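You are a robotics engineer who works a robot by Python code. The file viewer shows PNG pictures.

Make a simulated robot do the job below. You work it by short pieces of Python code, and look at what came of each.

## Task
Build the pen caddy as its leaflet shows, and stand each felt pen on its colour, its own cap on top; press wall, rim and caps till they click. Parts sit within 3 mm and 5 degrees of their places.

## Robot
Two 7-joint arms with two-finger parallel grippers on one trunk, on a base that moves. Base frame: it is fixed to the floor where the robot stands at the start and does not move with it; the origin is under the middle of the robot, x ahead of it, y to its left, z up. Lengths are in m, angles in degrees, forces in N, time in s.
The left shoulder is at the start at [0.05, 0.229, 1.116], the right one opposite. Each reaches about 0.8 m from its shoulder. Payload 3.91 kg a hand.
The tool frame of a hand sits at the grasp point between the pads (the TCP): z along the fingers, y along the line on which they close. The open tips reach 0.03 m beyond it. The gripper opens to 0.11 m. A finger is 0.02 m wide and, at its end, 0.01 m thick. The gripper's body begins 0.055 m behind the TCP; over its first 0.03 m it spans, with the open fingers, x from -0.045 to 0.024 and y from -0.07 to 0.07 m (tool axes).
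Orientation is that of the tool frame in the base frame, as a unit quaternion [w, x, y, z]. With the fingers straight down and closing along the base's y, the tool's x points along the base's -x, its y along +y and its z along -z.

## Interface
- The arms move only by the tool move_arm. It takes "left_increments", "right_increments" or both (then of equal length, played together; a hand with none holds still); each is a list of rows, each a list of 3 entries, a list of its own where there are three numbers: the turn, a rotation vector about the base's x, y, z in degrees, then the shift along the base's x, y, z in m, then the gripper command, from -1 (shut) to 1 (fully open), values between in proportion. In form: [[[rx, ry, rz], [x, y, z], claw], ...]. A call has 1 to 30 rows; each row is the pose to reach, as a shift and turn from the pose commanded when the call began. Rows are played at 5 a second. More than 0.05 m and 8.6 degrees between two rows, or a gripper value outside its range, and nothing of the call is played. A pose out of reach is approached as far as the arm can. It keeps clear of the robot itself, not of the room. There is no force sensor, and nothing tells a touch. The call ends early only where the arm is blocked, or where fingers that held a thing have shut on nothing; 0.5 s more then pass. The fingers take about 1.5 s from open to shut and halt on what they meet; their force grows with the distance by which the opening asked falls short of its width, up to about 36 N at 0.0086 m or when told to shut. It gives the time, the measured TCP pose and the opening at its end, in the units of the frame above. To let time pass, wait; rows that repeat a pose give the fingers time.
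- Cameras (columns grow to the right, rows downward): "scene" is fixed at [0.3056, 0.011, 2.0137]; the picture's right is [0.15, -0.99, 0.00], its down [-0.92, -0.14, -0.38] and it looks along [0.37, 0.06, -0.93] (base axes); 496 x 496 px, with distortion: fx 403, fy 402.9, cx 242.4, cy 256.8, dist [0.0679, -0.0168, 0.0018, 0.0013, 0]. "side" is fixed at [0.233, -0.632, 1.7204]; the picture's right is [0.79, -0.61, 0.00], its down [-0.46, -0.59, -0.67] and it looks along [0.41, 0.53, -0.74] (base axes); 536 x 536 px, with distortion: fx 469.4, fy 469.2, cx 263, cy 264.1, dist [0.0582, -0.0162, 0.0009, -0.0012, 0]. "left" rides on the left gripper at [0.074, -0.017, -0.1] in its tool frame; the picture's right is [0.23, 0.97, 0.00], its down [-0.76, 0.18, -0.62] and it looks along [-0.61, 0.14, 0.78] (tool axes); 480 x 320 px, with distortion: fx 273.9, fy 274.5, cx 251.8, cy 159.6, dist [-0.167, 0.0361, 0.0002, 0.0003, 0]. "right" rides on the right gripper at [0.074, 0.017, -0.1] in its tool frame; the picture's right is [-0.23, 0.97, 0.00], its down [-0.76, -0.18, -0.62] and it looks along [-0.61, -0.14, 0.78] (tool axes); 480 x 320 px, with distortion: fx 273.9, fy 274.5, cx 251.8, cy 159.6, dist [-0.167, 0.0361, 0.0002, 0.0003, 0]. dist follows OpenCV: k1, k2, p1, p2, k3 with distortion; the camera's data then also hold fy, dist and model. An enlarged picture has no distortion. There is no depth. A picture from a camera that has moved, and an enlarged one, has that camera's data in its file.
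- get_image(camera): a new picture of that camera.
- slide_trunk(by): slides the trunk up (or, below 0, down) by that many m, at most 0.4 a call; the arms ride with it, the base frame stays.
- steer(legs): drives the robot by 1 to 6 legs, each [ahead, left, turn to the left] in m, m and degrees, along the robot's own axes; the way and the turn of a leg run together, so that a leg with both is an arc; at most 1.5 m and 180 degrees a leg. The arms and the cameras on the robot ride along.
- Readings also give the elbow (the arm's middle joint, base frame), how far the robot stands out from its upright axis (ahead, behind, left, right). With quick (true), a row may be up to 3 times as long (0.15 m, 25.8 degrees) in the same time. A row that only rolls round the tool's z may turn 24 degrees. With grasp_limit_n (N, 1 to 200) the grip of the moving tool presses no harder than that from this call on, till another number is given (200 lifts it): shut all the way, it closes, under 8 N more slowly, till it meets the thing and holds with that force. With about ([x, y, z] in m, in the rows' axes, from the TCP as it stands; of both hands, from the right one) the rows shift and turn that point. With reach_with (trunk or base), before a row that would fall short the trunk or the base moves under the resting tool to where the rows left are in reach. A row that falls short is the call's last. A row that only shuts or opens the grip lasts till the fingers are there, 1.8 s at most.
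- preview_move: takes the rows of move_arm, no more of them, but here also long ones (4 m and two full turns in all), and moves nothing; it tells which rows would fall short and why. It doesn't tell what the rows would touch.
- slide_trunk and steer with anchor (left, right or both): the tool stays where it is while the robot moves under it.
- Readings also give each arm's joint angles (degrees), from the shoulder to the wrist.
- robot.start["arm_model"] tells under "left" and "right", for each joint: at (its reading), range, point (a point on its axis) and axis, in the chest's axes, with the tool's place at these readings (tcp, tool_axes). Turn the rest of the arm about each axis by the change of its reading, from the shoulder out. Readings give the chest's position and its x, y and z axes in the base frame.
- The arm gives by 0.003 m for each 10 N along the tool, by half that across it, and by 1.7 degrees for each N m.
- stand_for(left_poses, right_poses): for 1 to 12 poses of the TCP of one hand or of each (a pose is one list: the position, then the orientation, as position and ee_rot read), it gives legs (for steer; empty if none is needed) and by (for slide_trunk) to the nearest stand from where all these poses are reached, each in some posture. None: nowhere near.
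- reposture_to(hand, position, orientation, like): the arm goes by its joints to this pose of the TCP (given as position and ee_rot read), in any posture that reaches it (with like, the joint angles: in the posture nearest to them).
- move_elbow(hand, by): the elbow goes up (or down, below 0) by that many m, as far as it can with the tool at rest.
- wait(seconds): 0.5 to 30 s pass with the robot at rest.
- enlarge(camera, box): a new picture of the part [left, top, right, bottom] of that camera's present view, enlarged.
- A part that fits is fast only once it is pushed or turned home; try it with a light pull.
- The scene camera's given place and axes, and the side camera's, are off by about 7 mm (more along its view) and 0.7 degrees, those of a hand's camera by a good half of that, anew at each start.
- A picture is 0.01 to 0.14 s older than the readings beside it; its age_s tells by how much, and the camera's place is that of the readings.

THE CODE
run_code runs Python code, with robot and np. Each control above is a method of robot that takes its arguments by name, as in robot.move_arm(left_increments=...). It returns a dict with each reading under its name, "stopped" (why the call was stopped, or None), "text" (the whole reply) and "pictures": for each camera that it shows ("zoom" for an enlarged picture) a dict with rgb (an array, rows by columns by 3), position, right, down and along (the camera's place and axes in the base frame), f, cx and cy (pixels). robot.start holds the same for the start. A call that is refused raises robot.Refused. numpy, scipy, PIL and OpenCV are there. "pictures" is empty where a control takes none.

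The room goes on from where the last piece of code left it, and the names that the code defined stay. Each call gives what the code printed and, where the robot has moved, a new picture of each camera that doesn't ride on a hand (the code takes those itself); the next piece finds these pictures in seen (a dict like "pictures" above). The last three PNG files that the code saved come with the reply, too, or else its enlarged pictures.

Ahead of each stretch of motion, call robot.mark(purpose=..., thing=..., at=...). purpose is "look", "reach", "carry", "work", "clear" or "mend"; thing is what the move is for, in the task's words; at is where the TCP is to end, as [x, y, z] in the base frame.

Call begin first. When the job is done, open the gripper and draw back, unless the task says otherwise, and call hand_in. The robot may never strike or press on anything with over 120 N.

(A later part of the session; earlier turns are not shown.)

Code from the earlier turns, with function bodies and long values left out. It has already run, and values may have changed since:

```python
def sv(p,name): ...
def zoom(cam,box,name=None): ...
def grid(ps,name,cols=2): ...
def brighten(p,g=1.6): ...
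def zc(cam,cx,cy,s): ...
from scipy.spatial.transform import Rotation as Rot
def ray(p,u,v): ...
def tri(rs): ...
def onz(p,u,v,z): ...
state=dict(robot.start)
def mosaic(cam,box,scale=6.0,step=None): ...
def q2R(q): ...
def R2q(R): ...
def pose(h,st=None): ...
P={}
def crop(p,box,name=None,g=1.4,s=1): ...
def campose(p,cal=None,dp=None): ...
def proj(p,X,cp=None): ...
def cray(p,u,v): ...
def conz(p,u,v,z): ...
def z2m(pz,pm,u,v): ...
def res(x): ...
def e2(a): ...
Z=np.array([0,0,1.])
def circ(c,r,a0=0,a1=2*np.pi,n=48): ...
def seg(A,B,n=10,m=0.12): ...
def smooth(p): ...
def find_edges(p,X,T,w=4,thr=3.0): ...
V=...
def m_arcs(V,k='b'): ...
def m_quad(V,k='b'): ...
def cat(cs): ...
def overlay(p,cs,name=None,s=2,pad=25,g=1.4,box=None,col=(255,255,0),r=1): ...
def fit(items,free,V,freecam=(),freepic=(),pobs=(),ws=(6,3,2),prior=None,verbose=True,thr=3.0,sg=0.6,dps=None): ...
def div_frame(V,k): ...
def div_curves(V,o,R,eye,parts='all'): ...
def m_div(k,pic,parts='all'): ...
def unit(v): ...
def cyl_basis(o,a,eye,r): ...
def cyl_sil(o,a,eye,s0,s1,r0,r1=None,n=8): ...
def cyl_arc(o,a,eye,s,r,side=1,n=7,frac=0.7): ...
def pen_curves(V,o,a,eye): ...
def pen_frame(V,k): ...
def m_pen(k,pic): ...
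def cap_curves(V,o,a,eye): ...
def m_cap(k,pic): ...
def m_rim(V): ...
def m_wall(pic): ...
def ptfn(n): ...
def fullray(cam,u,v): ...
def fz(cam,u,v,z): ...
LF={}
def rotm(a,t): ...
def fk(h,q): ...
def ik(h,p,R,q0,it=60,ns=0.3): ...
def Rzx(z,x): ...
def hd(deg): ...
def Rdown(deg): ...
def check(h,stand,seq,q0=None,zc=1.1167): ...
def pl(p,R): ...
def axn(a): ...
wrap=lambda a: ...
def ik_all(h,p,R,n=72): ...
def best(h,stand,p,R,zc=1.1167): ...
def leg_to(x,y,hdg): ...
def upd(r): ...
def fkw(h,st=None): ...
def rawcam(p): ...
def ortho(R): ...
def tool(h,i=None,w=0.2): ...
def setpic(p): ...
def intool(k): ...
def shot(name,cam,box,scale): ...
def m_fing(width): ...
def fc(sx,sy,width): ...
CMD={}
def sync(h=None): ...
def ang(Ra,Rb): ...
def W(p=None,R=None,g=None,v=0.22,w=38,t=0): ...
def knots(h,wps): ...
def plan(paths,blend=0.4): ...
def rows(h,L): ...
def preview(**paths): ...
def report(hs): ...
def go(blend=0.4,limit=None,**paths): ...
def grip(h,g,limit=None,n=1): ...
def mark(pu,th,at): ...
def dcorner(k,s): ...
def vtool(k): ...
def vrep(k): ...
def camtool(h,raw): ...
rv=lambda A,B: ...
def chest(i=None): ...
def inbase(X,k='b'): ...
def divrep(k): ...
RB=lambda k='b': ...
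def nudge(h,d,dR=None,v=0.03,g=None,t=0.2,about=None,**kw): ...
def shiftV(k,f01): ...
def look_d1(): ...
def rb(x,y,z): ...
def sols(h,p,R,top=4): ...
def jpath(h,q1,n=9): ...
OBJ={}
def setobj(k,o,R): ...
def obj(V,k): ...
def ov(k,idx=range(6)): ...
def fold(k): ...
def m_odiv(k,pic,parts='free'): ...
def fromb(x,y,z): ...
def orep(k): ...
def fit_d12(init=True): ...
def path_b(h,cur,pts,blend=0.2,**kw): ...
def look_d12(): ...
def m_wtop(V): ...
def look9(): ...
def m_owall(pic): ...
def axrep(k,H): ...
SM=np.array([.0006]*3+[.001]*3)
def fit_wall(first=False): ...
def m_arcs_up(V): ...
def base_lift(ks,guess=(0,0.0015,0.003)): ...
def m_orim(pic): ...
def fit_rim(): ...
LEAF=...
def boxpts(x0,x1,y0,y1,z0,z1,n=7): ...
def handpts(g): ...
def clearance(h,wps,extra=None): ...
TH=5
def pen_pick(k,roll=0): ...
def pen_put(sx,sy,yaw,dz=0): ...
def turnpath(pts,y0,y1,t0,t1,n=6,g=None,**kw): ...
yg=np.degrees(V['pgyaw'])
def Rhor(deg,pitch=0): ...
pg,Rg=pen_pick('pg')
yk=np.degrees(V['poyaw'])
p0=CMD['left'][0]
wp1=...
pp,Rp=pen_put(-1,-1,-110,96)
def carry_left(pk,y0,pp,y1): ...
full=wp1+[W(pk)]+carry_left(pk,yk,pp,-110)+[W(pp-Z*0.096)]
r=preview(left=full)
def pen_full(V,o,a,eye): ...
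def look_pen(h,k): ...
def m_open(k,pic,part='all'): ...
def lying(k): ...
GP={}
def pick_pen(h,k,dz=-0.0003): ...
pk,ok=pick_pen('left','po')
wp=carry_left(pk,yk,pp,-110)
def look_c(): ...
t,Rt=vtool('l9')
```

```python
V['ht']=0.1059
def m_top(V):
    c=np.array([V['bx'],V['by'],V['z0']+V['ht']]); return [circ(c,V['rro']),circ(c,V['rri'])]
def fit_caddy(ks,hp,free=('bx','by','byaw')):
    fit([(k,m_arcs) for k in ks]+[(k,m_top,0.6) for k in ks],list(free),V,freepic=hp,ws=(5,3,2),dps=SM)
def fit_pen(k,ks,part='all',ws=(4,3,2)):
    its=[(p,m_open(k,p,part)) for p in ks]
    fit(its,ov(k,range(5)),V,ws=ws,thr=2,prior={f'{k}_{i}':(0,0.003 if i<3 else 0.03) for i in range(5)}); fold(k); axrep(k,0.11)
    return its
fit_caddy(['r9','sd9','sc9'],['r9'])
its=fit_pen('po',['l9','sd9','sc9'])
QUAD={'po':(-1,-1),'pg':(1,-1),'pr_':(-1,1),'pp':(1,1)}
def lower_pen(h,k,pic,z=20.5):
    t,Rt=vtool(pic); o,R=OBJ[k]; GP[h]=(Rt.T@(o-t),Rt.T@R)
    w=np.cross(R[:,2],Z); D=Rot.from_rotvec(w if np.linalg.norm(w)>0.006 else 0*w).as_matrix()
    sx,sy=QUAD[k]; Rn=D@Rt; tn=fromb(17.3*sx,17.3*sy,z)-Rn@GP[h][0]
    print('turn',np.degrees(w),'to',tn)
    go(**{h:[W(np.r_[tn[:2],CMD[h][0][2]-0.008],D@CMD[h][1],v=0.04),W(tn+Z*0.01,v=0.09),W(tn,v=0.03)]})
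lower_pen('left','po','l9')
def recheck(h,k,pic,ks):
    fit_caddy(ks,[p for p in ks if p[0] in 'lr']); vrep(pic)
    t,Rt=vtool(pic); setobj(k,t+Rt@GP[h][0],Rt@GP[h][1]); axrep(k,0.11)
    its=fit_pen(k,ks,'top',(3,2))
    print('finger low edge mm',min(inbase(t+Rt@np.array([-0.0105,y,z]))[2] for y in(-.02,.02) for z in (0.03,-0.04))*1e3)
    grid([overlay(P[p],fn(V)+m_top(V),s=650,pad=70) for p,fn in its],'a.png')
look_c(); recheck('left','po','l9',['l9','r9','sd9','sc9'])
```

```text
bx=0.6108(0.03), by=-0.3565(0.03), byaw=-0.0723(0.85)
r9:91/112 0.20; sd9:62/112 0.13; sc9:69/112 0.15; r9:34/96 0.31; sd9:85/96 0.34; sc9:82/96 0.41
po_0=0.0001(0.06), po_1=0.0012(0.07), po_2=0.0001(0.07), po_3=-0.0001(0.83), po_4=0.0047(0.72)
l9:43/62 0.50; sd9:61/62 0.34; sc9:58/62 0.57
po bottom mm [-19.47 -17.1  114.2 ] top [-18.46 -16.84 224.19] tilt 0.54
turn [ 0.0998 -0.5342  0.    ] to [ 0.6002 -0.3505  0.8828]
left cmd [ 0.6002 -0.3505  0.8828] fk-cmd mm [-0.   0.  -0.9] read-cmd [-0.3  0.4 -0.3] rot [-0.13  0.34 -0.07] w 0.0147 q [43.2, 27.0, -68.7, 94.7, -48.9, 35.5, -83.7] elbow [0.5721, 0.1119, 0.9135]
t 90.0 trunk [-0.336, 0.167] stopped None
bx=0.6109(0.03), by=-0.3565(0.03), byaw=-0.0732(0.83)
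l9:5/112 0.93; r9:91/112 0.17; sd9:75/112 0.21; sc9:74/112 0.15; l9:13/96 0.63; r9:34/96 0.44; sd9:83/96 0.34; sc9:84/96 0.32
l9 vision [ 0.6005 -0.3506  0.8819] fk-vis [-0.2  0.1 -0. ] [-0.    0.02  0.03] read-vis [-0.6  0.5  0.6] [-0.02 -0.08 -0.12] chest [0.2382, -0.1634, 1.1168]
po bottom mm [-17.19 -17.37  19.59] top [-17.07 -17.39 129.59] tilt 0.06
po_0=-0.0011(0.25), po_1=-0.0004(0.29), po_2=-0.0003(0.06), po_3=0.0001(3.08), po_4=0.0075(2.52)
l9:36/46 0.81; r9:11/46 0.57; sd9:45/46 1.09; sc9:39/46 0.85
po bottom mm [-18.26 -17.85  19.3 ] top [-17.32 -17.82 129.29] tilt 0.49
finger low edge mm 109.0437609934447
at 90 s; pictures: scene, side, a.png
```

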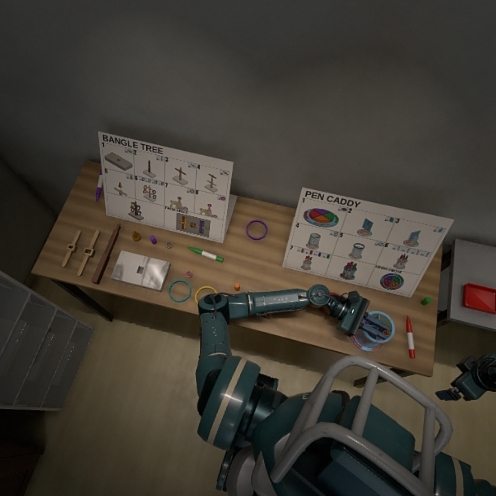

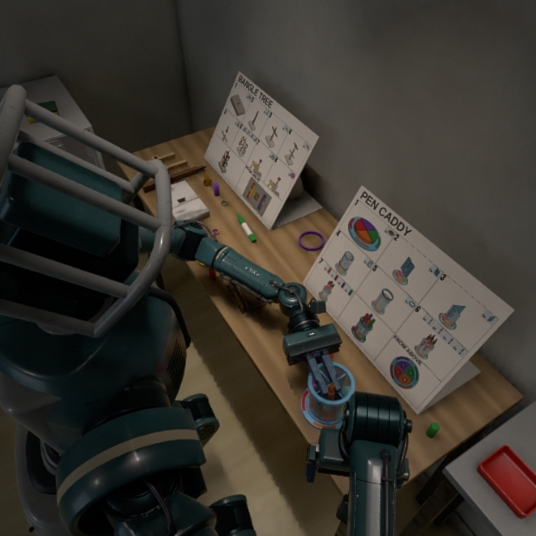

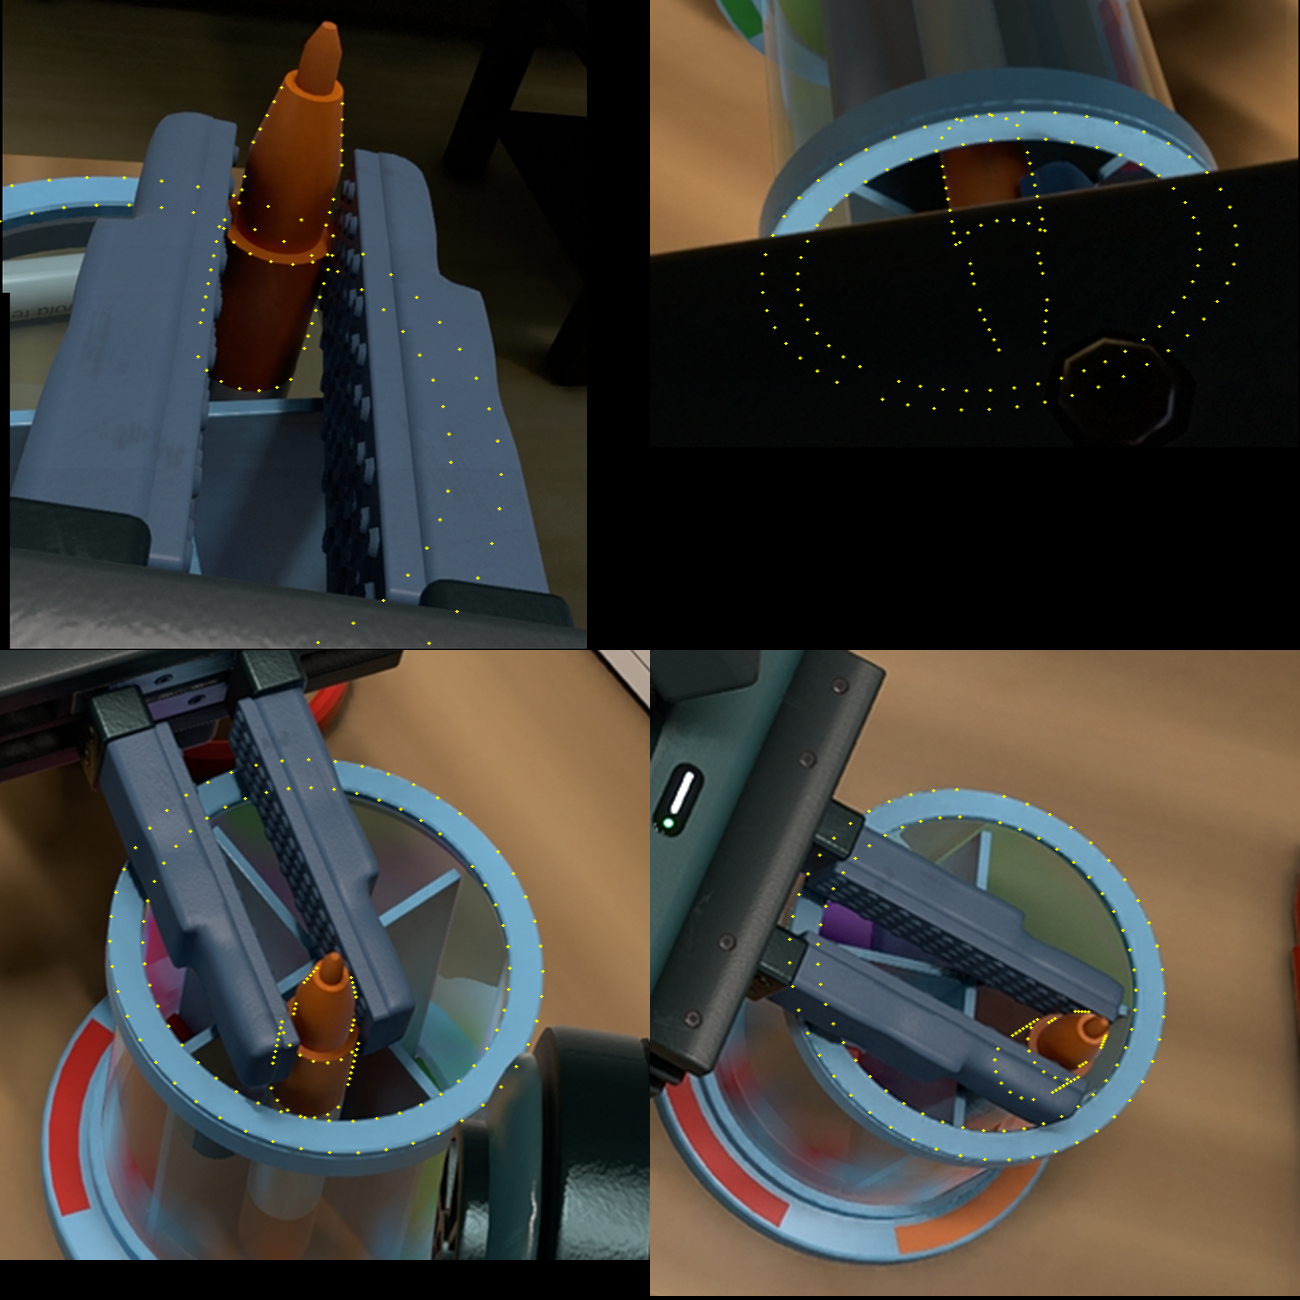

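```python
def release_pen(h,name,dz,dxy=(0,0),g=0.025):
    go(**{h:[W(CMD[h][0]+RB()@np.array([dxy[0],dxy[1],dz])*1e-3,t=0.2)]},blend=0.2)
    mark('clear',name,CMD[h][0]+Z*0.05-CMD[h][1][:,2]*0.03)
    grip(h,g)
release_pen('left','orange felt pen',-1.8,(0.2,0.1))
p0,R0c,_=CMD['left']
pk,Rk=pen_pick('pg'); yk=np.degrees(V['pgyaw'])
pb=p0-R0c[:,2]*0.025+Z*0.03; mid=np.array([0.72,-0.05,0.95])
wp1=[W(pb,v=0.06)]+turnpath([pb,pb+[0.02,0.05,0.035],mid],-110,-75,TH,75,n=4,g=(0.025,0.034))+turnpath([mid,pk+[-0.03,-0.05,0.11],pk+Z*0.06],-75,yk,75,90+TH)+[W(pk+Z*0.022,v=0.1)]
pp,Rp=pen_put(1,-1,-108,96)
full=wp1+[W(pk)]+carry_left(pk,yk,pp,-108)+[W(pp-Z*0.096)]
r=preview(left=full); clearance('left',full)
if 'every row is in reach' in r:
    mark('reach','green felt pen',pk)
    go(left=wp1)
    look_pen('left','pg')
    shot('sd9','side',[285,335,374,424],6); shot('sc9','scene',[340,285,422,367],6); shot('r9','right',[220,130,350,230],4)
    fit_caddy(['sd9','sc9','r9'],['r9'])
    setobj('po',fromb(-17.3,-17.3,18),np.eye(3)); its=fit_pen('po',['sd9','sc9','r9'],'top')
    grid([overlay(P[p],fn(V)+m_top(V),s=500,pad=70) for p,fn in its],'b.png',3)
```

```text
left cmd [ 0.6004 -0.3505  0.881 ] fk-cmd mm [ 0.2 -0.  -1. ] read-cmd [ 0.5  0.6 -0.5] rot [-0.12  0.32 -0.06] w 0.0147 q [43.0, 26.9, -68.6, 94.4, -48.9, 35.7, -84.0] elbow [0.5748, 0.1151, 0.9102]
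t 90.7 trunk [-0.336, 0.167] stopped None
left cmd [ 0.6004 -0.3505  0.881 ] fk-cmd mm [-0.6 -0.2 -1.4] read-cmd [-0.3  0.4 -1.2] rot [-0.15 -0.16 -0.11] w 0.025 q [43.0, 26.9, -68.7, 94.5, -49.1, 35.6, -84.3] elbow [0.5748, 0.1151, 0.9102]
t 91.2 trunk [-0.336, 0.167] stopped None
76 rows: left hand would fall short: row 14, 15, 16, 17 (row 14: joint 6 at its end (1 is at the shoulder); short by 0.028 m and 194.0 degrees; another posture of the arm reaches the last pose; with reach_with the robot looks for a place from which the rows are in reach)
leaflet clearance mm [111 113 116 120 128 139 143 145 144 144 142 134 127 119 113 113 118 126 127 133 133 130 133 124 121 114 101  94  90  86  83  75  66  56  47  37  26
  23  29  38  47  56  64  74  81  86  92 100 109 121 130 131 131 134 139 147 157 156 145 136 130 128 128 129 134 133 136 138 140 142 140 135 123 104
  88  82]
at 91 s; pictures: scene, side
```

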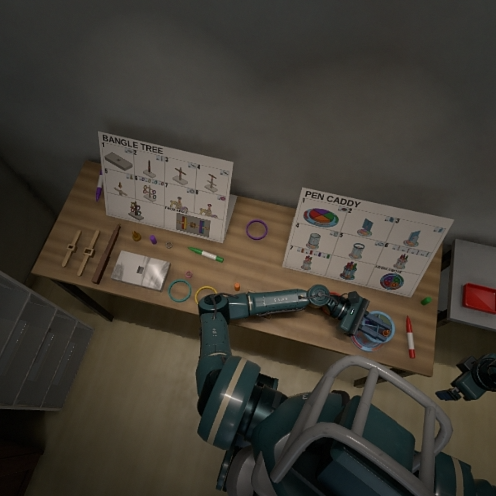

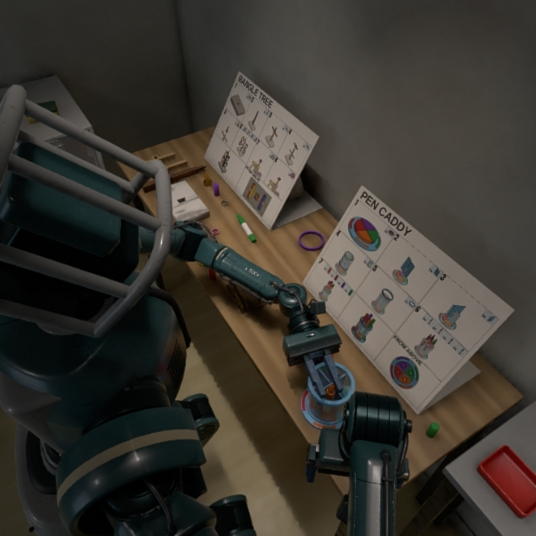

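```python
def rows(h,L):
    p,R,g=CMD[h]; out=[]; prev=np.zeros(3)
    for p2,R2,g2 in L:
        w=np.degrees(Rot.from_matrix(R2@R.T).as_rotvec()); n=np.linalg.norm(w)
        if n>90:
            w2=w*(n-360)/n
            if np.linalg.norm(w2-prev)<np.linalg.norm(w-prev): w=w2
        prev=w; out.append([[float(x) for x in w],[float(x) for x in p2-p],float(np.clip(2*g2/0.11-1,-1,1))])
    return out
def check_standing(keys,ks=('sd9','sc9'),name='b.png'):
    shot('sd9','side',[285,335,374,424],6); shot('sc9','scene',[340,285,422,367],6)
    fit_caddy(list(ks),[p for p in ks if p[0] in 'lr'])
    for k in keys:
        setobj(k,fromb(17.3*QUAD[k][0],17.3*QUAD[k][1],18),np.eye(3))
        fit([(p,m_open(k,p,'top')) for p in ks],ov(k,range(2)),V,ws=(5,3,2),thr=2); fold(k); axrep(k,0.11)
    grid([overlay(P[p],sum([m_open(k,p,'top')(V) for k in keys],[])+m_top(V),s=600,pad=70) for p in ks],name,len(ks))
r=preview(left=full)
if 'every row is in reach' in r:
    mark('reach','green felt pen',pk)
    go(left=wp1)
    look_pen('left','pg')
    check_standing(['po'])
```

```text
76 rows: every row is in reach
left cmd [0.806  0.2272 0.8142] fk-cmd mm [-0.1 -0.8  0.3] read-cmd [-0.3 -0.2  0.1] rot [-0.08  0.09  0.11] w 0.0338 q [85.3, 72.0, -105.4, 72.1, -79.7, 70.7, 89.5] elbow [0.5311, 0.2938, 1.1025]
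t 99.6 trunk [-0.336, 0.167] stopped None
pgx=0.7825(0.07), pgy=0.1285(0.06), pgyaw=1.3351(1.06)
lp:45/46 0.22
change mm/mrad [-0.1548  0.7033 -4.8933]
bx=0.6108(0.03), by=-0.3565(0.03), byaw=-0.0703(1.08)
sd9:47/112 0.11; sc9:93/112 0.12; sd9:95/96 0.44; sc9:96/96 0.30
po_0=-0.0002(0.04), po_1=-0.0005(0.04)
sd9:45/46 0.22; sc9:46/46 0.18
po bottom mm [-17.49 -17.78  18.  ] top [-17.49 -17.78 128.  ] tilt 0.0
at 100 s; pictures: scene, side, a.png, b.png
```

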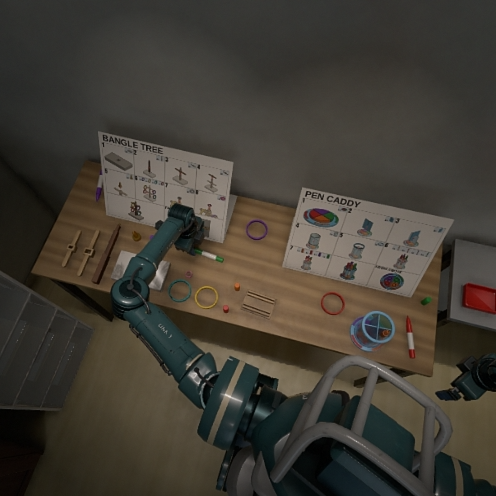

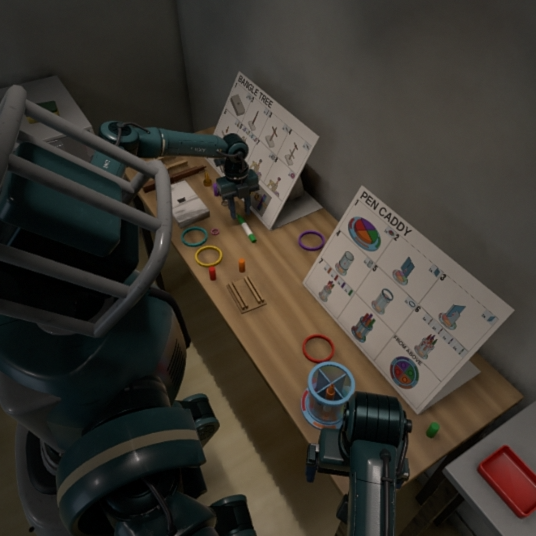

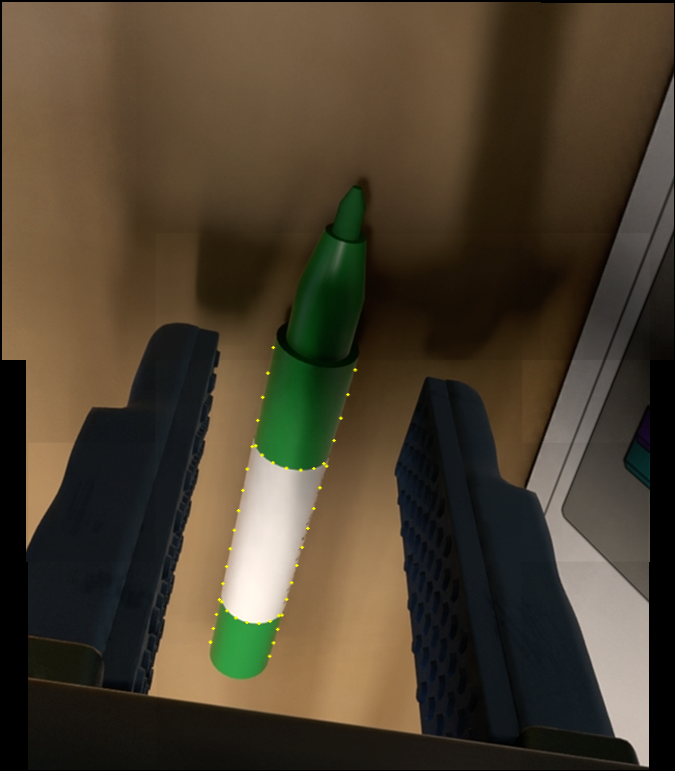

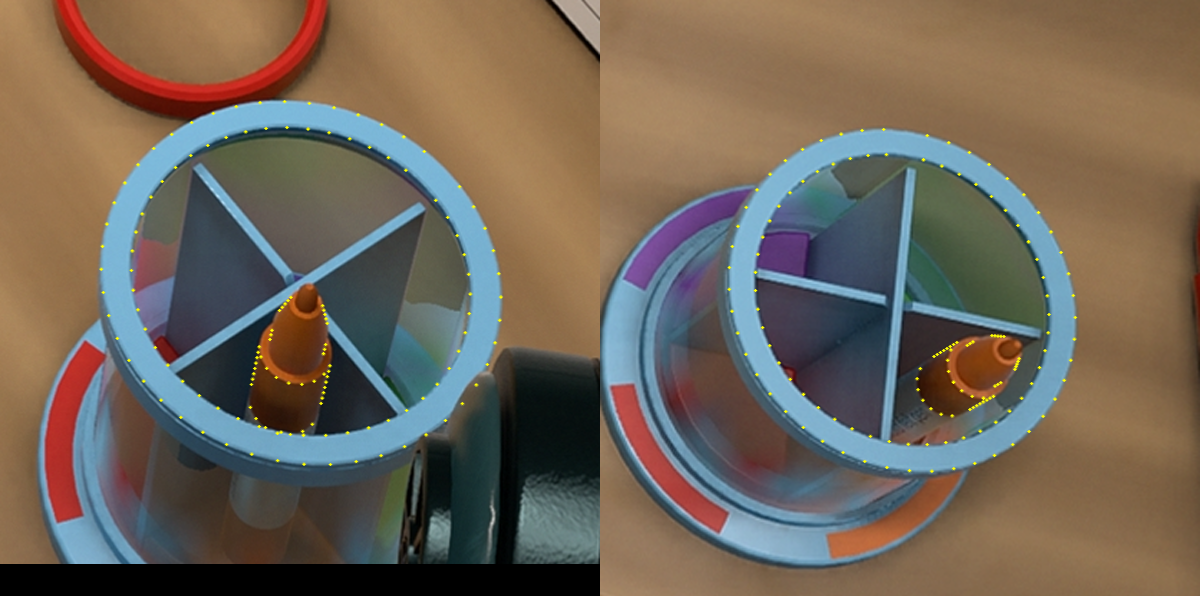

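```python
def fingerpts(g):
    return np.concatenate([boxpts(-.0105,.0105,s*g/2,s*(g/2+.0105),.004,.03,6) for s in(-1,1)]+[boxpts(-.011,.011,s*g/2,s*(g/2+.016),-.055,.006,9) for s in(-1,1)]+[boxpts(-.024,.024,-.065,.065,-.11,-.055,12),boxpts(-.065,-.024,-.03,.03,-.11,-.06)])
def caddy_clear(h,wps,standing,held=None,capped=()):
    L=[tuple(CMD[h])]+plan({h:wps})[h]; mc=mp=mh=9
    for (p,R,g),(p2,R2,g2) in zip(L[:-1],L[1:]):
        for u in (0.33,0.66,1):
            Ru=ortho(R+(R2-R)*u); pu=p+(p2-p)*u
            X=(pu+fingerpts(max(g2,0.015))@Ru.T-fromb(0,0,0))@RB()
            mc=min(mc,np.hypot(np.maximum(np.hypot(X[:,0],X[:,1])-0.046,0),np.maximum(X[:,2]-0.106,0)).min())
            Y=None if held is None else (pu+held@Ru.T-fromb(0,0,0))@RB()
            for k in standing:
                c=np.array(QUAD[k])*0.0173; top,r=(0.158,0.0087) if k in capped else (0.148,0.0081)
                f=lambda X,e:np.hypot(np.maximum(np.linalg.norm(X[:,:2]-c,axis=1)-r-e,0),np.maximum(X[:,2]-top,0)).min()
                mp=min(mp,f(X,0))
                if Y is not None: mp=min(mp,f(Y,0.0087))
            if Y is not None:
                rr=np.hypot(Y[:,0],Y[:,1]); m=(rr<0.056)&((rr>0.029)|(np.abs(Y[:,:2]).min(1)<0.011))
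                if m.any(): mh=min(mh,Y[m,2].min()-0.106)
    print(f'hand-caddy {mc*1e3:.1f} mm, to standing pens {mp*1e3:.1f} mm, held over rim {mh*1e3:.1f} mm'); return min(mc,mp,mh)
def heldpen(h): return GP[h][0]+np.linspace(0,0.13,14)[:,None]*GP[h][1][:,2]
pk,ok=pick_pen('left','pg'); yk=np.degrees(V['pgyaw'])
pp,Rp=pen_put(1,-1,-108,96)
wp=carry_left(pk,yk,pp,-108)
for w_ in wp: w_['w']=41
r=preview(left=wp); c=caddy_clear('left',wp+[W(pp-Z*0.096)],['po'],heldpen('left'))
if ok and c>0.001 and 'every row is in reach' in r:
    mark('carry','green felt pen',pp-Z*0.096)
    go(left=wp)
    look_c(); t,Rt=vtool('l9'); setobj('pg',t+Rt@GP['left'][0],Rt@GP['left'][1])
    its=fit_pen('pg',['l9','sd9','sc9'])
    grid([overlay(P[k],fn(V),s=550,pad=100) for k,fn in its],'a.png',3)
```

```text
left cmd [0.8064 0.2278 0.7919] fk-cmd mm [-0.8 -0.4  1. ] read-cmd [-0.4 -0.2  0.4] rot [-0.06  0.06  0.37] w 0.0297 q [84.9, 70.5, -109.4, 70.3, -77.6, 66.8, 88.3] elbow [0.5346, 0.2911, 1.1007]
t 101.1 trunk [-0.336, 0.167] stopped None
left cmd [0.8064 0.2278 0.7919] fk-cmd mm [-0.5  0.   1.5] read-cmd [-0.4 -0.1  0.6] rot [-0.07  0.02  0.02] w 0.0149 q [84.9, 70.5, -109.3, 70.2, -77.6, 66.9, 87.9] elbow [0.5346, 0.2911, 1.1007]
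t 101.8 trunk [-0.336, 0.167] stopped None
pen in hand [-0.0994  0.      0.0344] [ 0.9961  0.     -0.0885]
35 rows: every row is in reach
hand-caddy 1.1 mm, to standing pens 7.6 mm, held over rim 10.0 mm
left cmd [ 0.6344 -0.3517  0.9758] fk-cmd mm [-0.1 -0.1  0.2] read-cmd [ 0.1 -0.4  1.1] rot [-0.16  0.36 -0.04] w 0.0148 q [60.4, 30.8, -74.6, 98.9, -39.8, 30.1, -75.3] elbow [0.6195, 0.119, 0.9842]
t 109.8 trunk [-0.336, 0.167] stopped None
pg_0=-0.0000(0.06), pg_1=0.0006(0.07), pg_2=-0.0001(0.06), pg_3=0.0006(0.86), pg_4=0.0023(0.77)
l9:42/62 0.45; sd9:61/62 0.57; sc9:56/62 0.53
pg bottom mm [ 16.13 -18.46 114.6 ] top [ 17.05 -18.   224.59] tilt 0.54
at 110 s; pictures: scene, side, a.png
```

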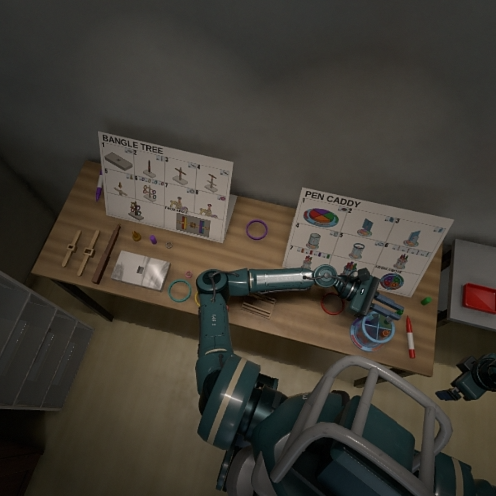

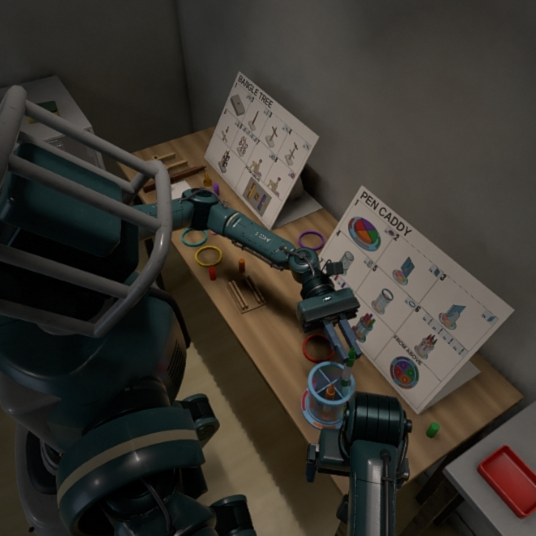

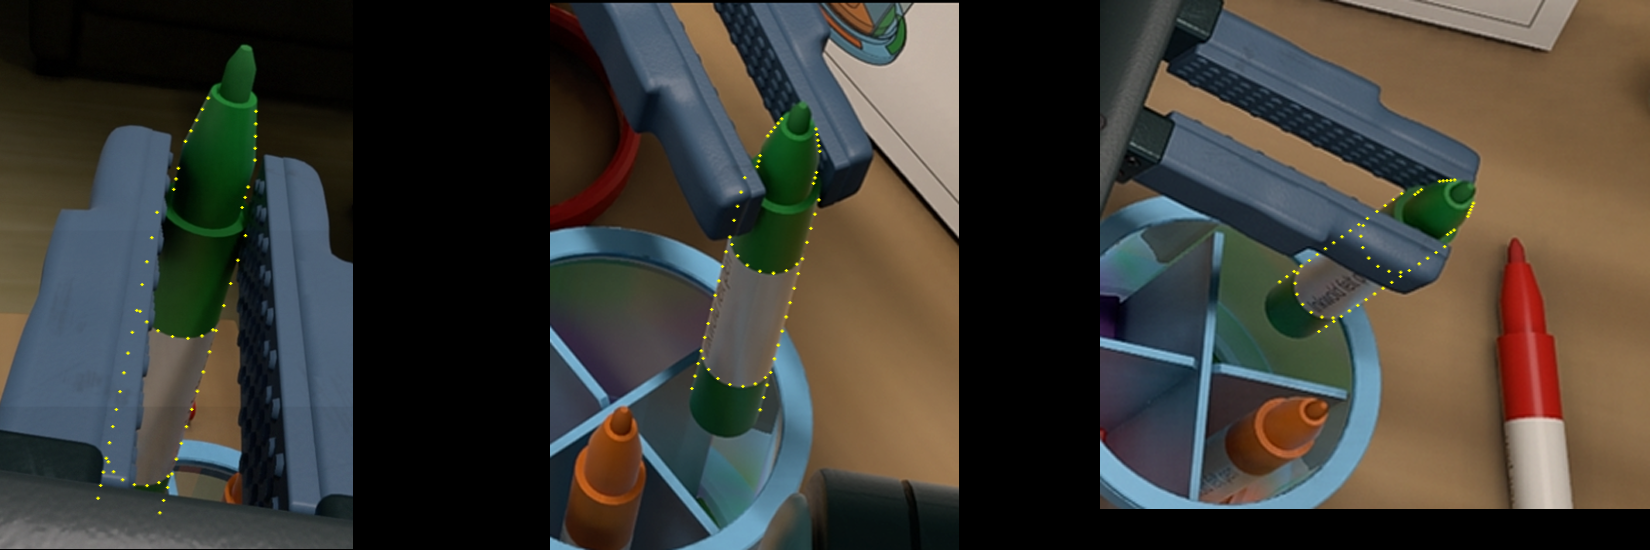

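```python
lower_pen('left','pg','l9')
look_c(); recheck('left','pg','l9',['l9','r9','sd9','sc9'])
```

```text
turn [ 0.2007 -0.4959  0.    ] to [ 0.6345 -0.3513  0.8823]
left cmd [ 0.6345 -0.3513  0.8823] fk-cmd mm [0.3 0.1 0.7] read-cmd [-0.4 -1.  -0.5] rot [-0.24  0.26 -0.01] w 0.0148 q [47.9, 27.0, -71.5, 89.3, -40.5, 35.7, -89.2] elbow [0.5849, 0.1086, 0.9292]
t 112.0 trunk [-0.336, 0.167] stopped None
bx=0.6108(0.03), by=-0.3565(0.03), byaw=-0.0723(0.80)
l9:10/112 0.46; r9:91/112 0.16; sd9:67/112 0.15; sc9:86/112 0.14; l9:25/96 0.61; r9:34/96 0.34; sd9:82/96 0.54; sc9:85/96 0.36
l9 vision [ 0.6338 -0.3514  0.8816] fk-vis [1.  0.3 1.4] [-0.04  0.02  0.04] read-vis [ 0.3 -0.9  0.2] [ 0.04  0.07 -0.13] chest [0.2389, -0.1649, 1.116]
pg bottom mm [ 16.85 -17.54  19.81] top [ 16.64 -17.45 129.81] tilt 0.12
pg_0=0.0007(0.20), pg_1=0.0005(0.24), pg_2=0.0007(0.05), pg_3=0.0009(2.43), pg_4=-0.0034(1.98)
l9:35/46 0.37; r9:5/46 0.93; sd9:44/46 0.63; sc9:43/46 0.64
pg bottom mm [ 17.5  -16.95  20.49] top [ 16.92 -16.99 130.49] tilt 0.3
finger low edge mm 108.72016999547174
at 112 s; pictures: scene, side, a.png
```

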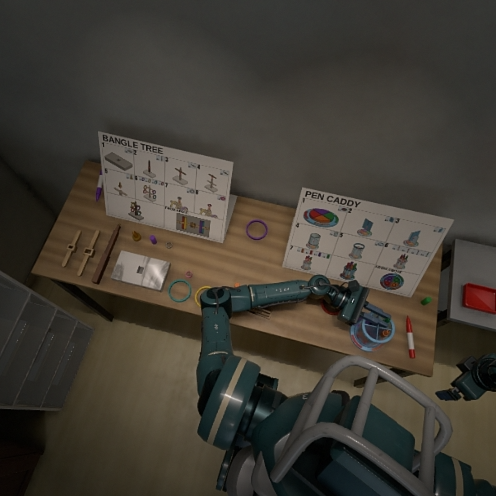

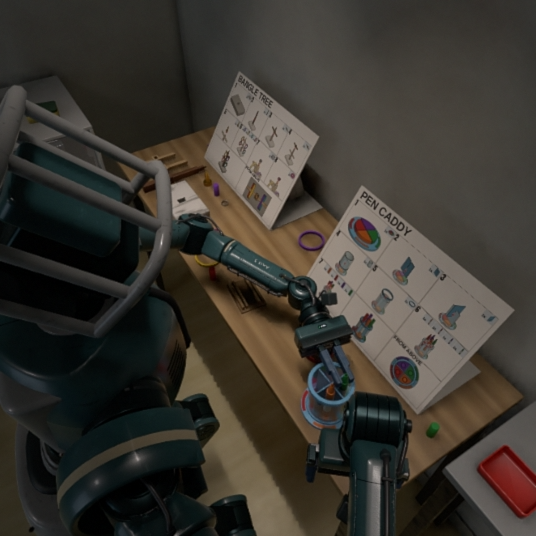

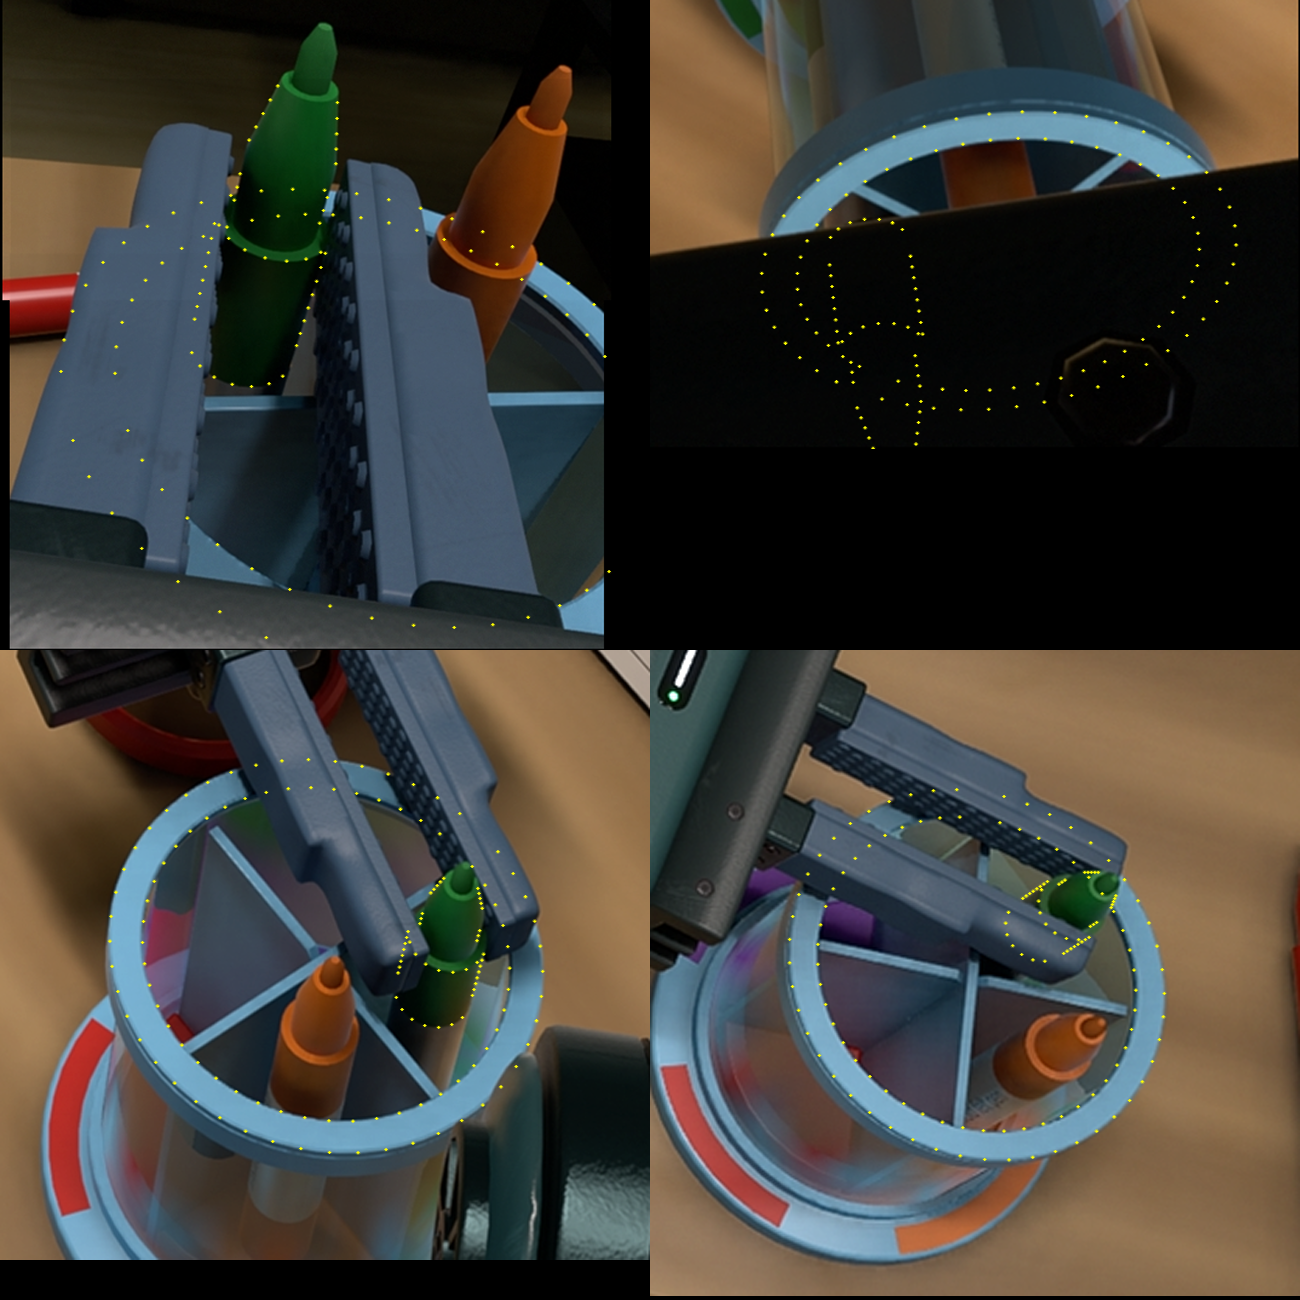

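```python
release_pen('left','green felt pen',-2.0,(0.1,-0.1),0.023)
for roll in (0,5,-5):
    pk,Rk=pen_pick('pp',roll); X=pk+handpts(0.03)@Rk.T; print(roll,pk,Rk[:,2],'leaflet',LEAF.query(X)[0].min(),'table',X[:,2].min()-V['z0'])
pk,Rk=pen_pick('pp')
for st in [(0.33,0.15,-15),(0.35,0.15,-15),(0.33,0.2,-15),(0.33,0.25,-15),(0.31,0.25,-15),(0.31,0.2,-25),(0.33,0.15,-25),(0.36,0.2,-6)]:
    m,q,E=best('left',st,pk,Rk); print(st,int(m),None if q is None else (np.round(q),E))
pr,Rr=pen_pick('pr_')
for st in [(0.239,-0.164,-15),(0.21,-0.164,-15),(0.22,-0.14,-20),(0.23,-0.13,-25),(0.2,-0.2,-15)]:
    print(st,[int(best('right',st,*pen_put(-1,1,y,dz))[0]) for y in(0,-10,-25) for dz in (0,100)],int(best('right',st,pr,Rr)[0]),'pcap',int(best('left',st,(V['cpx'],V['cpy'],0.81),Rdown(-135))[0]),'ppen put',int(best('left',st,*pen_put(1,1,-110))[0]))
```

```text
left cmd [ 0.6346 -0.3514  0.8803] fk-cmd mm [-0.2  0.2  0.8] read-cmd [-0.4  0.4  1.3] rot [-0.2   0.31 -0.04] w 0.0148 q [47.7, 26.9, -71.5, 89.1, -40.5, 35.8, -89.4] elbow [0.5858, 0.1075, 0.9289]
t 112.5 trunk [-0.336, 0.167] stopped None
left cmd [ 0.6346 -0.3514  0.8803] fk-cmd mm [-0.6 -0.1  0.5] read-cmd [-0.5  0.3  1.2] rot [-0.13 -0.24 -0.08] w 0.0228 q [47.8, 26.9, -71.6, 89.2, -40.9, 35.7, -89.5] elbow [0.5858, 0.1075, 0.9289]
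t 113.1 trunk [-0.336, 0.167] stopped None
0 [0.9634 0.604  0.7922] [ 0.0866  0.0094 -0.9962] leaflet 0.0006089767533621281 table 0.0017200753892971932
5 [0.9632 0.6061 0.7921] [ 0.096  -0.0769 -0.9924] leaflet 0.0005632253837205663 table -0.0008704308352696088
-5 [0.9636 0.6019 0.7921] [ 0.0773  0.0957 -0.9924] leaflet 0.0007406562473927197 table -0.0008704308352696088
(0.33, 0.15, -15) 20 (array([  87.,   22.,  123.,   44., -109.,  -63.,  -42.]), array([0.7426, 0.4121, 1.0936]))
(0.35, 0.15, -15) 26 (array([  88.,   18.,  119.,   53., -103.,  -63.,  -49.]), array([0.7657, 0.3922, 1.0977]))
(0.33, 0.2, -15) 27 (array([  88.,   12.,  119.,   54., -102.,  -63.,  -44.]), array([0.7476, 0.409 , 1.0972]))
(0.33, 0.25, -15) 32 (array([ 50.,  54., -46.,  61.,  64., -83.,  20.]), array([0.6513, 0.653 , 1.0033]))
(0.31, 0.25, -15) 26 (array([  87.,    7.,  117.,   52., -102.,  -63.,  -37.]), array([0.7262, 0.4314, 1.0934]))
(0.31, 0.2, -25) 28 (array([ 87.,  23., 116.,  56., -98., -64., -48.]), array([0.7617, 0.3926, 1.0918]))
(0.33, 0.15, -25) 27 (array([ 86.,  29., 117.,  54., -98., -65., -53.]), array([0.7788, 0.378 , 1.0907]))
(0.36, 0.2, -6) 27 (array([ 52.,  44., -38.,  55.,  54., -87.,  10.]), array([0.6462, 0.6061, 0.984 ]))
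(0.239, -0.164, -15) [9, -4, 12, -1, -1, 1] 40 pcap 18 ppen put 53
(0.21, -0.164, -15) [13, 0, 16, 2, 1, 5] 39 pcap 1 ppen put 48
(0.22, -0.14, -20) [14, 0, 15, 2, 10, 6] 38 pcap 20 ppen put 51
(0.23, -0.13, -25) [15, 1, 16, 3, 11, 7] 37 pcap 28 ppen put 49
(0.2, -0.2, -15) [16, 3, 20, 7, 0, 2] 38 pcap -50 ppen put 49
at 113 s; pictures: scene, side
```

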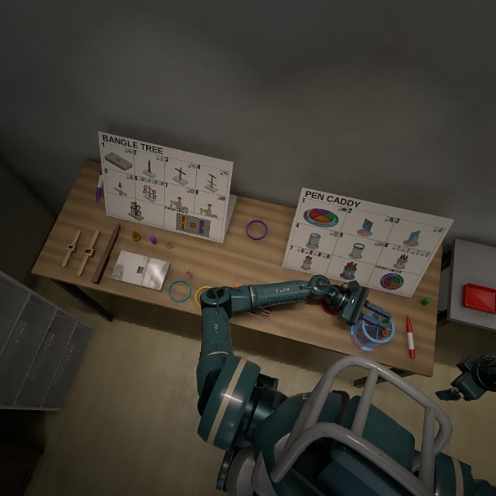

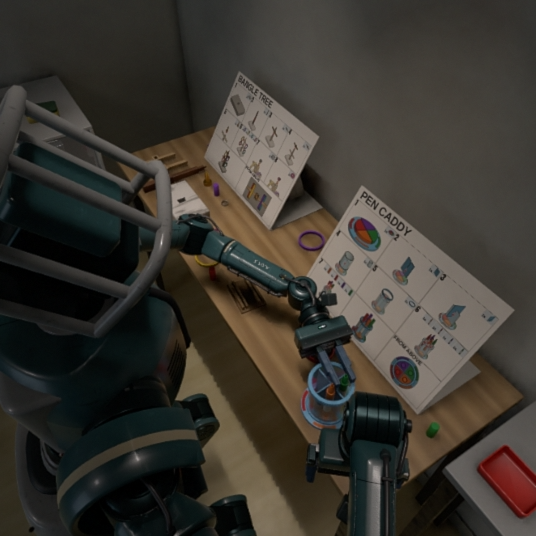

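```python
tR,RRt=tool('right',P['l6']['log'])
for uv in [(748,140),(1058,228),(733,281),(1024,346),(835,358)]:
    o,d=cray(P['l6'],*uv); o=RRt.T@(o-tR); d=RRt.T@d; print(uv,o+d*(-0.0565-o[2])/d[2])
for uv in [(762,128),(1048,205)]:
    o,d=cray(P['l6'],*uv); o=RRt.T@(o-tR); d=RRt.T@d; print(uv,o+d*(0.023-o[0])/d[0])
print(LF)
res_=[]
for x in (0.10,0.13,0.16):
  for y in (-0.2,-0.15,-0.1,-0.05):
    for hh in (-5,-15,-25):
      for yy in (-8,-20):
        st=(x,y,hh); m=[]
        for dz in (0,110):
            p,R=pen_put(-1,1,yy,dz); Rb=rotm(Z,np.radians(hh)); c=np.array([x,y,1.116])
            Q,M,E=ik_all('right',Rb.T@(p-c),Rb.T@R,36); k=(Q[:,2]<-20)&(Q[:,1]>25)&(Q[:,1]<85); m.append(M[k].max() if k.any() else -50)
        res_.append((int(min(m)),st,yy,np.round(Rb.T@(p-0.19*R[:,2]-c),2)))
for r_ in sorted(res_,key=lambda a:-a[0])[:72:2]: print(r_)
```

```text
(748, 140) [ 0.0237  0.0549 -0.0565]
(1058, 228) [ 0.0216 -0.0545 -0.0565]
(733, 281) [-0.0238  0.0553 -0.0565]
(1024, 346) [-0.0224 -0.0562 -0.0565]
(835, 358) [-0.0442  0.0139 -0.0565]
(762, 128) [ 0.023   0.054  -0.0831]
(1048, 205) [ 0.023  -0.0536 -0.0814]
{'bTL': array([1.0397, 0.5382, 1.0261]), 'bTR': array([0.9982, 0.1225, 1.0233]), 'pTL': array([ 0.9412, -0.0859,  1.0232]), 'pTR': array([ 0.8967, -0.5024,  1.0261]), 'bBL': array([0.8926, 0.5563, 0.7625]), 'bBR': array([0.8479, 0.1389, 0.7625]), 'pBL': array([ 0.7918, -0.0707,  0.7625]), 'pBR': array([ 0.7496, -0.489 ,  0.7625])}
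(29, (0.1, -0.05, -25), -20, array([ 0.36, -0.07, -0.11]))
(26, (0.1, -0.1, -25), -8, array([ 0.34, -0.07, -0.11]))
(22, (0.13, -0.05, -25), -20, array([ 0.33, -0.08, -0.11]))
(20, (0.1, -0.05, -15), -20, array([ 0.34, -0.13, -0.11]))
(20, (0.13, -0.05, -25), -8, array([ 0.34, -0.13, -0.11]))
(18, (0.1, -0.05, -15), -8, array([ 0.34, -0.18, -0.11]))
(17, (0.16, -0.1, -25), -20, array([ 0.28, -0.05, -0.11]))
(16, (0.16, -0.15, -25), -8, array([ 0.27, -0.05, -0.11]))
(15, (0.1, -0.2, -5), -8, array([ 0.29, -0.08, -0.11]))
(14, (0.13, -0.05, -15), -20, array([ 0.31, -0.14, -0.11]))
(14, (0.16, -0.05, -25), -8, array([ 0.31, -0.14, -0.11]))
(12, (0.1, -0.15, -5), -8, array([ 0.3 , -0.13, -0.11]))
(12, (0.13, -0.1, -15), -8, array([ 0.3 , -0.14, -0.11]))
(11, (0.13, -0.15, -5), -20, array([ 0.27, -0.09, -0.11]))
(10, (0.1, -0.05, -5), -8, array([ 0.3 , -0.23, -0.11]))
(10, (0.16, -0.15, -15), -20, array([ 0.26, -0.05, -0.11]))
(8, (0.13, -0.1, -5), -20, array([ 0.28, -0.14, -0.11]))
(8, (0.16, -0.05, -15), -20, array([ 0.28, -0.15, -0.11]))
(6, (0.13, -0.05, -5), -20, array([ 0.28, -0.19, -0.11]))
(6, (0.16, -0.1, -15), -8, array([ 0.27, -0.14, -0.11]))
(5, (0.16, -0.2, -5), -8, array([ 0.23, -0.09, -0.11]))
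(4, (0.13, -0.05, -5), -8, array([ 0.27, -0.24, -0.11]))
(1, (0.16, -0.15, -5), -8, array([ 0.24, -0.14, -0.11]))
(0, (0.16, -0.1, -5), -8, array([ 0.24, -0.19, -0.11]))
(-50, (0.1, -0.2, -5), -20, array([ 0.3 , -0.04, -0.11]))
(-50, (0.1, -0.2, -15), -20, array([ 0.3 ,  0.01, -0.11]))
(-50, (0.1, -0.2, -25), -20, array([ 0.29,  0.07, -0.11]))
(-50, (0.1, -0.15, -25), -8, array([ 0.32, -0.02, -0.11]))
(-50, (0.1, -0.1, -25), -20, array([ 0.34, -0.03, -0.11]))
(-50, (0.13, -0.2, -15), -8, array([ 0.27, -0.04, -0.11]))
(-50, (0.13, -0.2, -25), -8, array([ 0.28,  0.01, -0.11]))
(-50, (0.13, -0.15, -15), -20, array([ 0.28, -0.04, -0.11]))
(-50, (0.13, -0.15, -25), -20, array([ 0.29,  0.01, -0.11]))
(-50, (0.16, -0.2, -5), -20, array([ 0.24, -0.04, -0.11]))
(-50, (0.16, -0.2, -15), -20, array([ 0.24, -0.  , -0.11]))
(-50, (0.16, -0.2, -25), -20, array([ 0.24,  0.04, -0.11]))
at 113 s; pictures: none, as the robot has not moved
```

```python
def handpts(g):
    a=np.linspace(0,2*np.pi,30); hw=max(0.056,g/2+0.016)
    return np.concatenate([boxpts(-.01,.01,-g/2-.010,g/2+.010,.004,.03),boxpts(-.011,.011,-g/2-.016,g/2+.016,-.055,.004),boxpts(-.024,.024,-hw,hw,-.11,-.055,13),boxpts(-.05,-.024,-.025,.025,-.11,-.06),boxpts(.055,.1,-.04,.04,-.125,-.08)]+[np.c_[.05*np.cos(a),.05*np.sin(a),z+0*a] for z in np.linspace(-.24,-.11,14)])
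p0,R0c,_=CMD['left']
pb=p0-R0c[:,2]*0.025+Z*0.03; LPARK=rb(0.381,0.42,1.0)
wl=[W(pb,v=0.06)]+turnpath([pb,pb+[0.015,0.05,0.035],[0.68,-0.1,0.99],LPARK],-108,-162,TH,90,n=8,g=(0.023,0.034))
pr,Rr=pen_pick('pr_'); yr=np.degrees(V['pr_yaw']); r0=CMD['right'][0]
wr=turnpath([r0,r0+[0.07,0.0,-0.02],pr+[-0.02,-0.01,0.11],pr+Z*0.06],-135,yr,90,90+TH,g=(0.11,0.034))+[W(pr+Z*0.022,v=0.1)]
r=preview(left=wl,right=wr); clearance('left',wl); clearance('right',wr+[W(pr)]); c=min(caddy_clear('right',wr+[W(pr)],['po','pg']),caddy_clear('left',wl,['po'])+0.002)
if 'every row is in reach' in r and c>0.001:
    mark('reach','red felt pen',pr)
    go(left=wl,right=wr)
    look_pen('right','pr_')
    check_standing(['po','pg'])
```

```text
23 rows: every row is in reach
leaflet clearance mm [ 89  91  94  98 102 107 113 123 132 140 149 155 160 171 186 205 212 205 203]
leaflet clearance mm [283 271 255 241 228 216 206 196 184 174 165 157 146 126 109  96  88  81  71  59  48  39  34]
hand-caddy 17.3 mm, to standing pens 33.0 mm, held over rim 9000.0 mm
hand-caddy 2.0 mm, to standing pens 3.9 mm, held over rim 9000.0 mm
left cmd [0.7154 0.1436 1.    ] fk-cmd mm [-0.3  1.1  0.9] read-cmd [-0.7  2.   1.3] rot [-0.06  0.07  0.32] w 0.0348 q [92.4, 82.4, -78.7, 108.3, -85.2, 102.9, -120.2] elbow [0.4816, 0.3232, 1.1242]
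right cmd [ 0.6585 -0.4786  0.8142] fk-cmd mm [-0.2 -0.5  2. ] read-cmd [-0.4  0.7  1.6] rot [ 0.08 -0.09 -0.03] w 0.0355 q [74.2, 38.4, -87.0, 88.0, 80.3, -87.0, -150.7] elbow [0.418, -0.6312, 1.0462]
t 118.2 trunk [-0.336, 0.167] stopped None
pr_x=0.5563(0.07), pr_y=-0.4879(0.06), pr_yaw=0.0979(1.09)
rp:46/46 0.49
change mm/mrad [-0.4785  0.5667  0.4436]
bx=0.6108(0.03), by=-0.3565(0.03), byaw=-0.0710(0.95)
sd9:66/112 0.17; sc9:89/112 0.14; sd9:96/96 0.47; sc9:95/96 0.33
po_0=-0.0002(0.04), po_1=-0.0004(0.04)
sd9:45/46 0.22; sc9:46/46 0.18
po bottom mm [-17.51 -17.76  18.  ] top [-17.51 -17.76 128.  ] tilt 0.0
pg_0=-0.0001(0.05), pg_1=-0.0001(0.04)
sd9:46/46 0.57; sc9:45/46 0.34
pg bottom mm [ 17.18 -17.37  18.  ] top [ 17.18 -17.37 128.  ] tilt 0.0
at 118 s; pictures: scene, side, a.png, b.png
```

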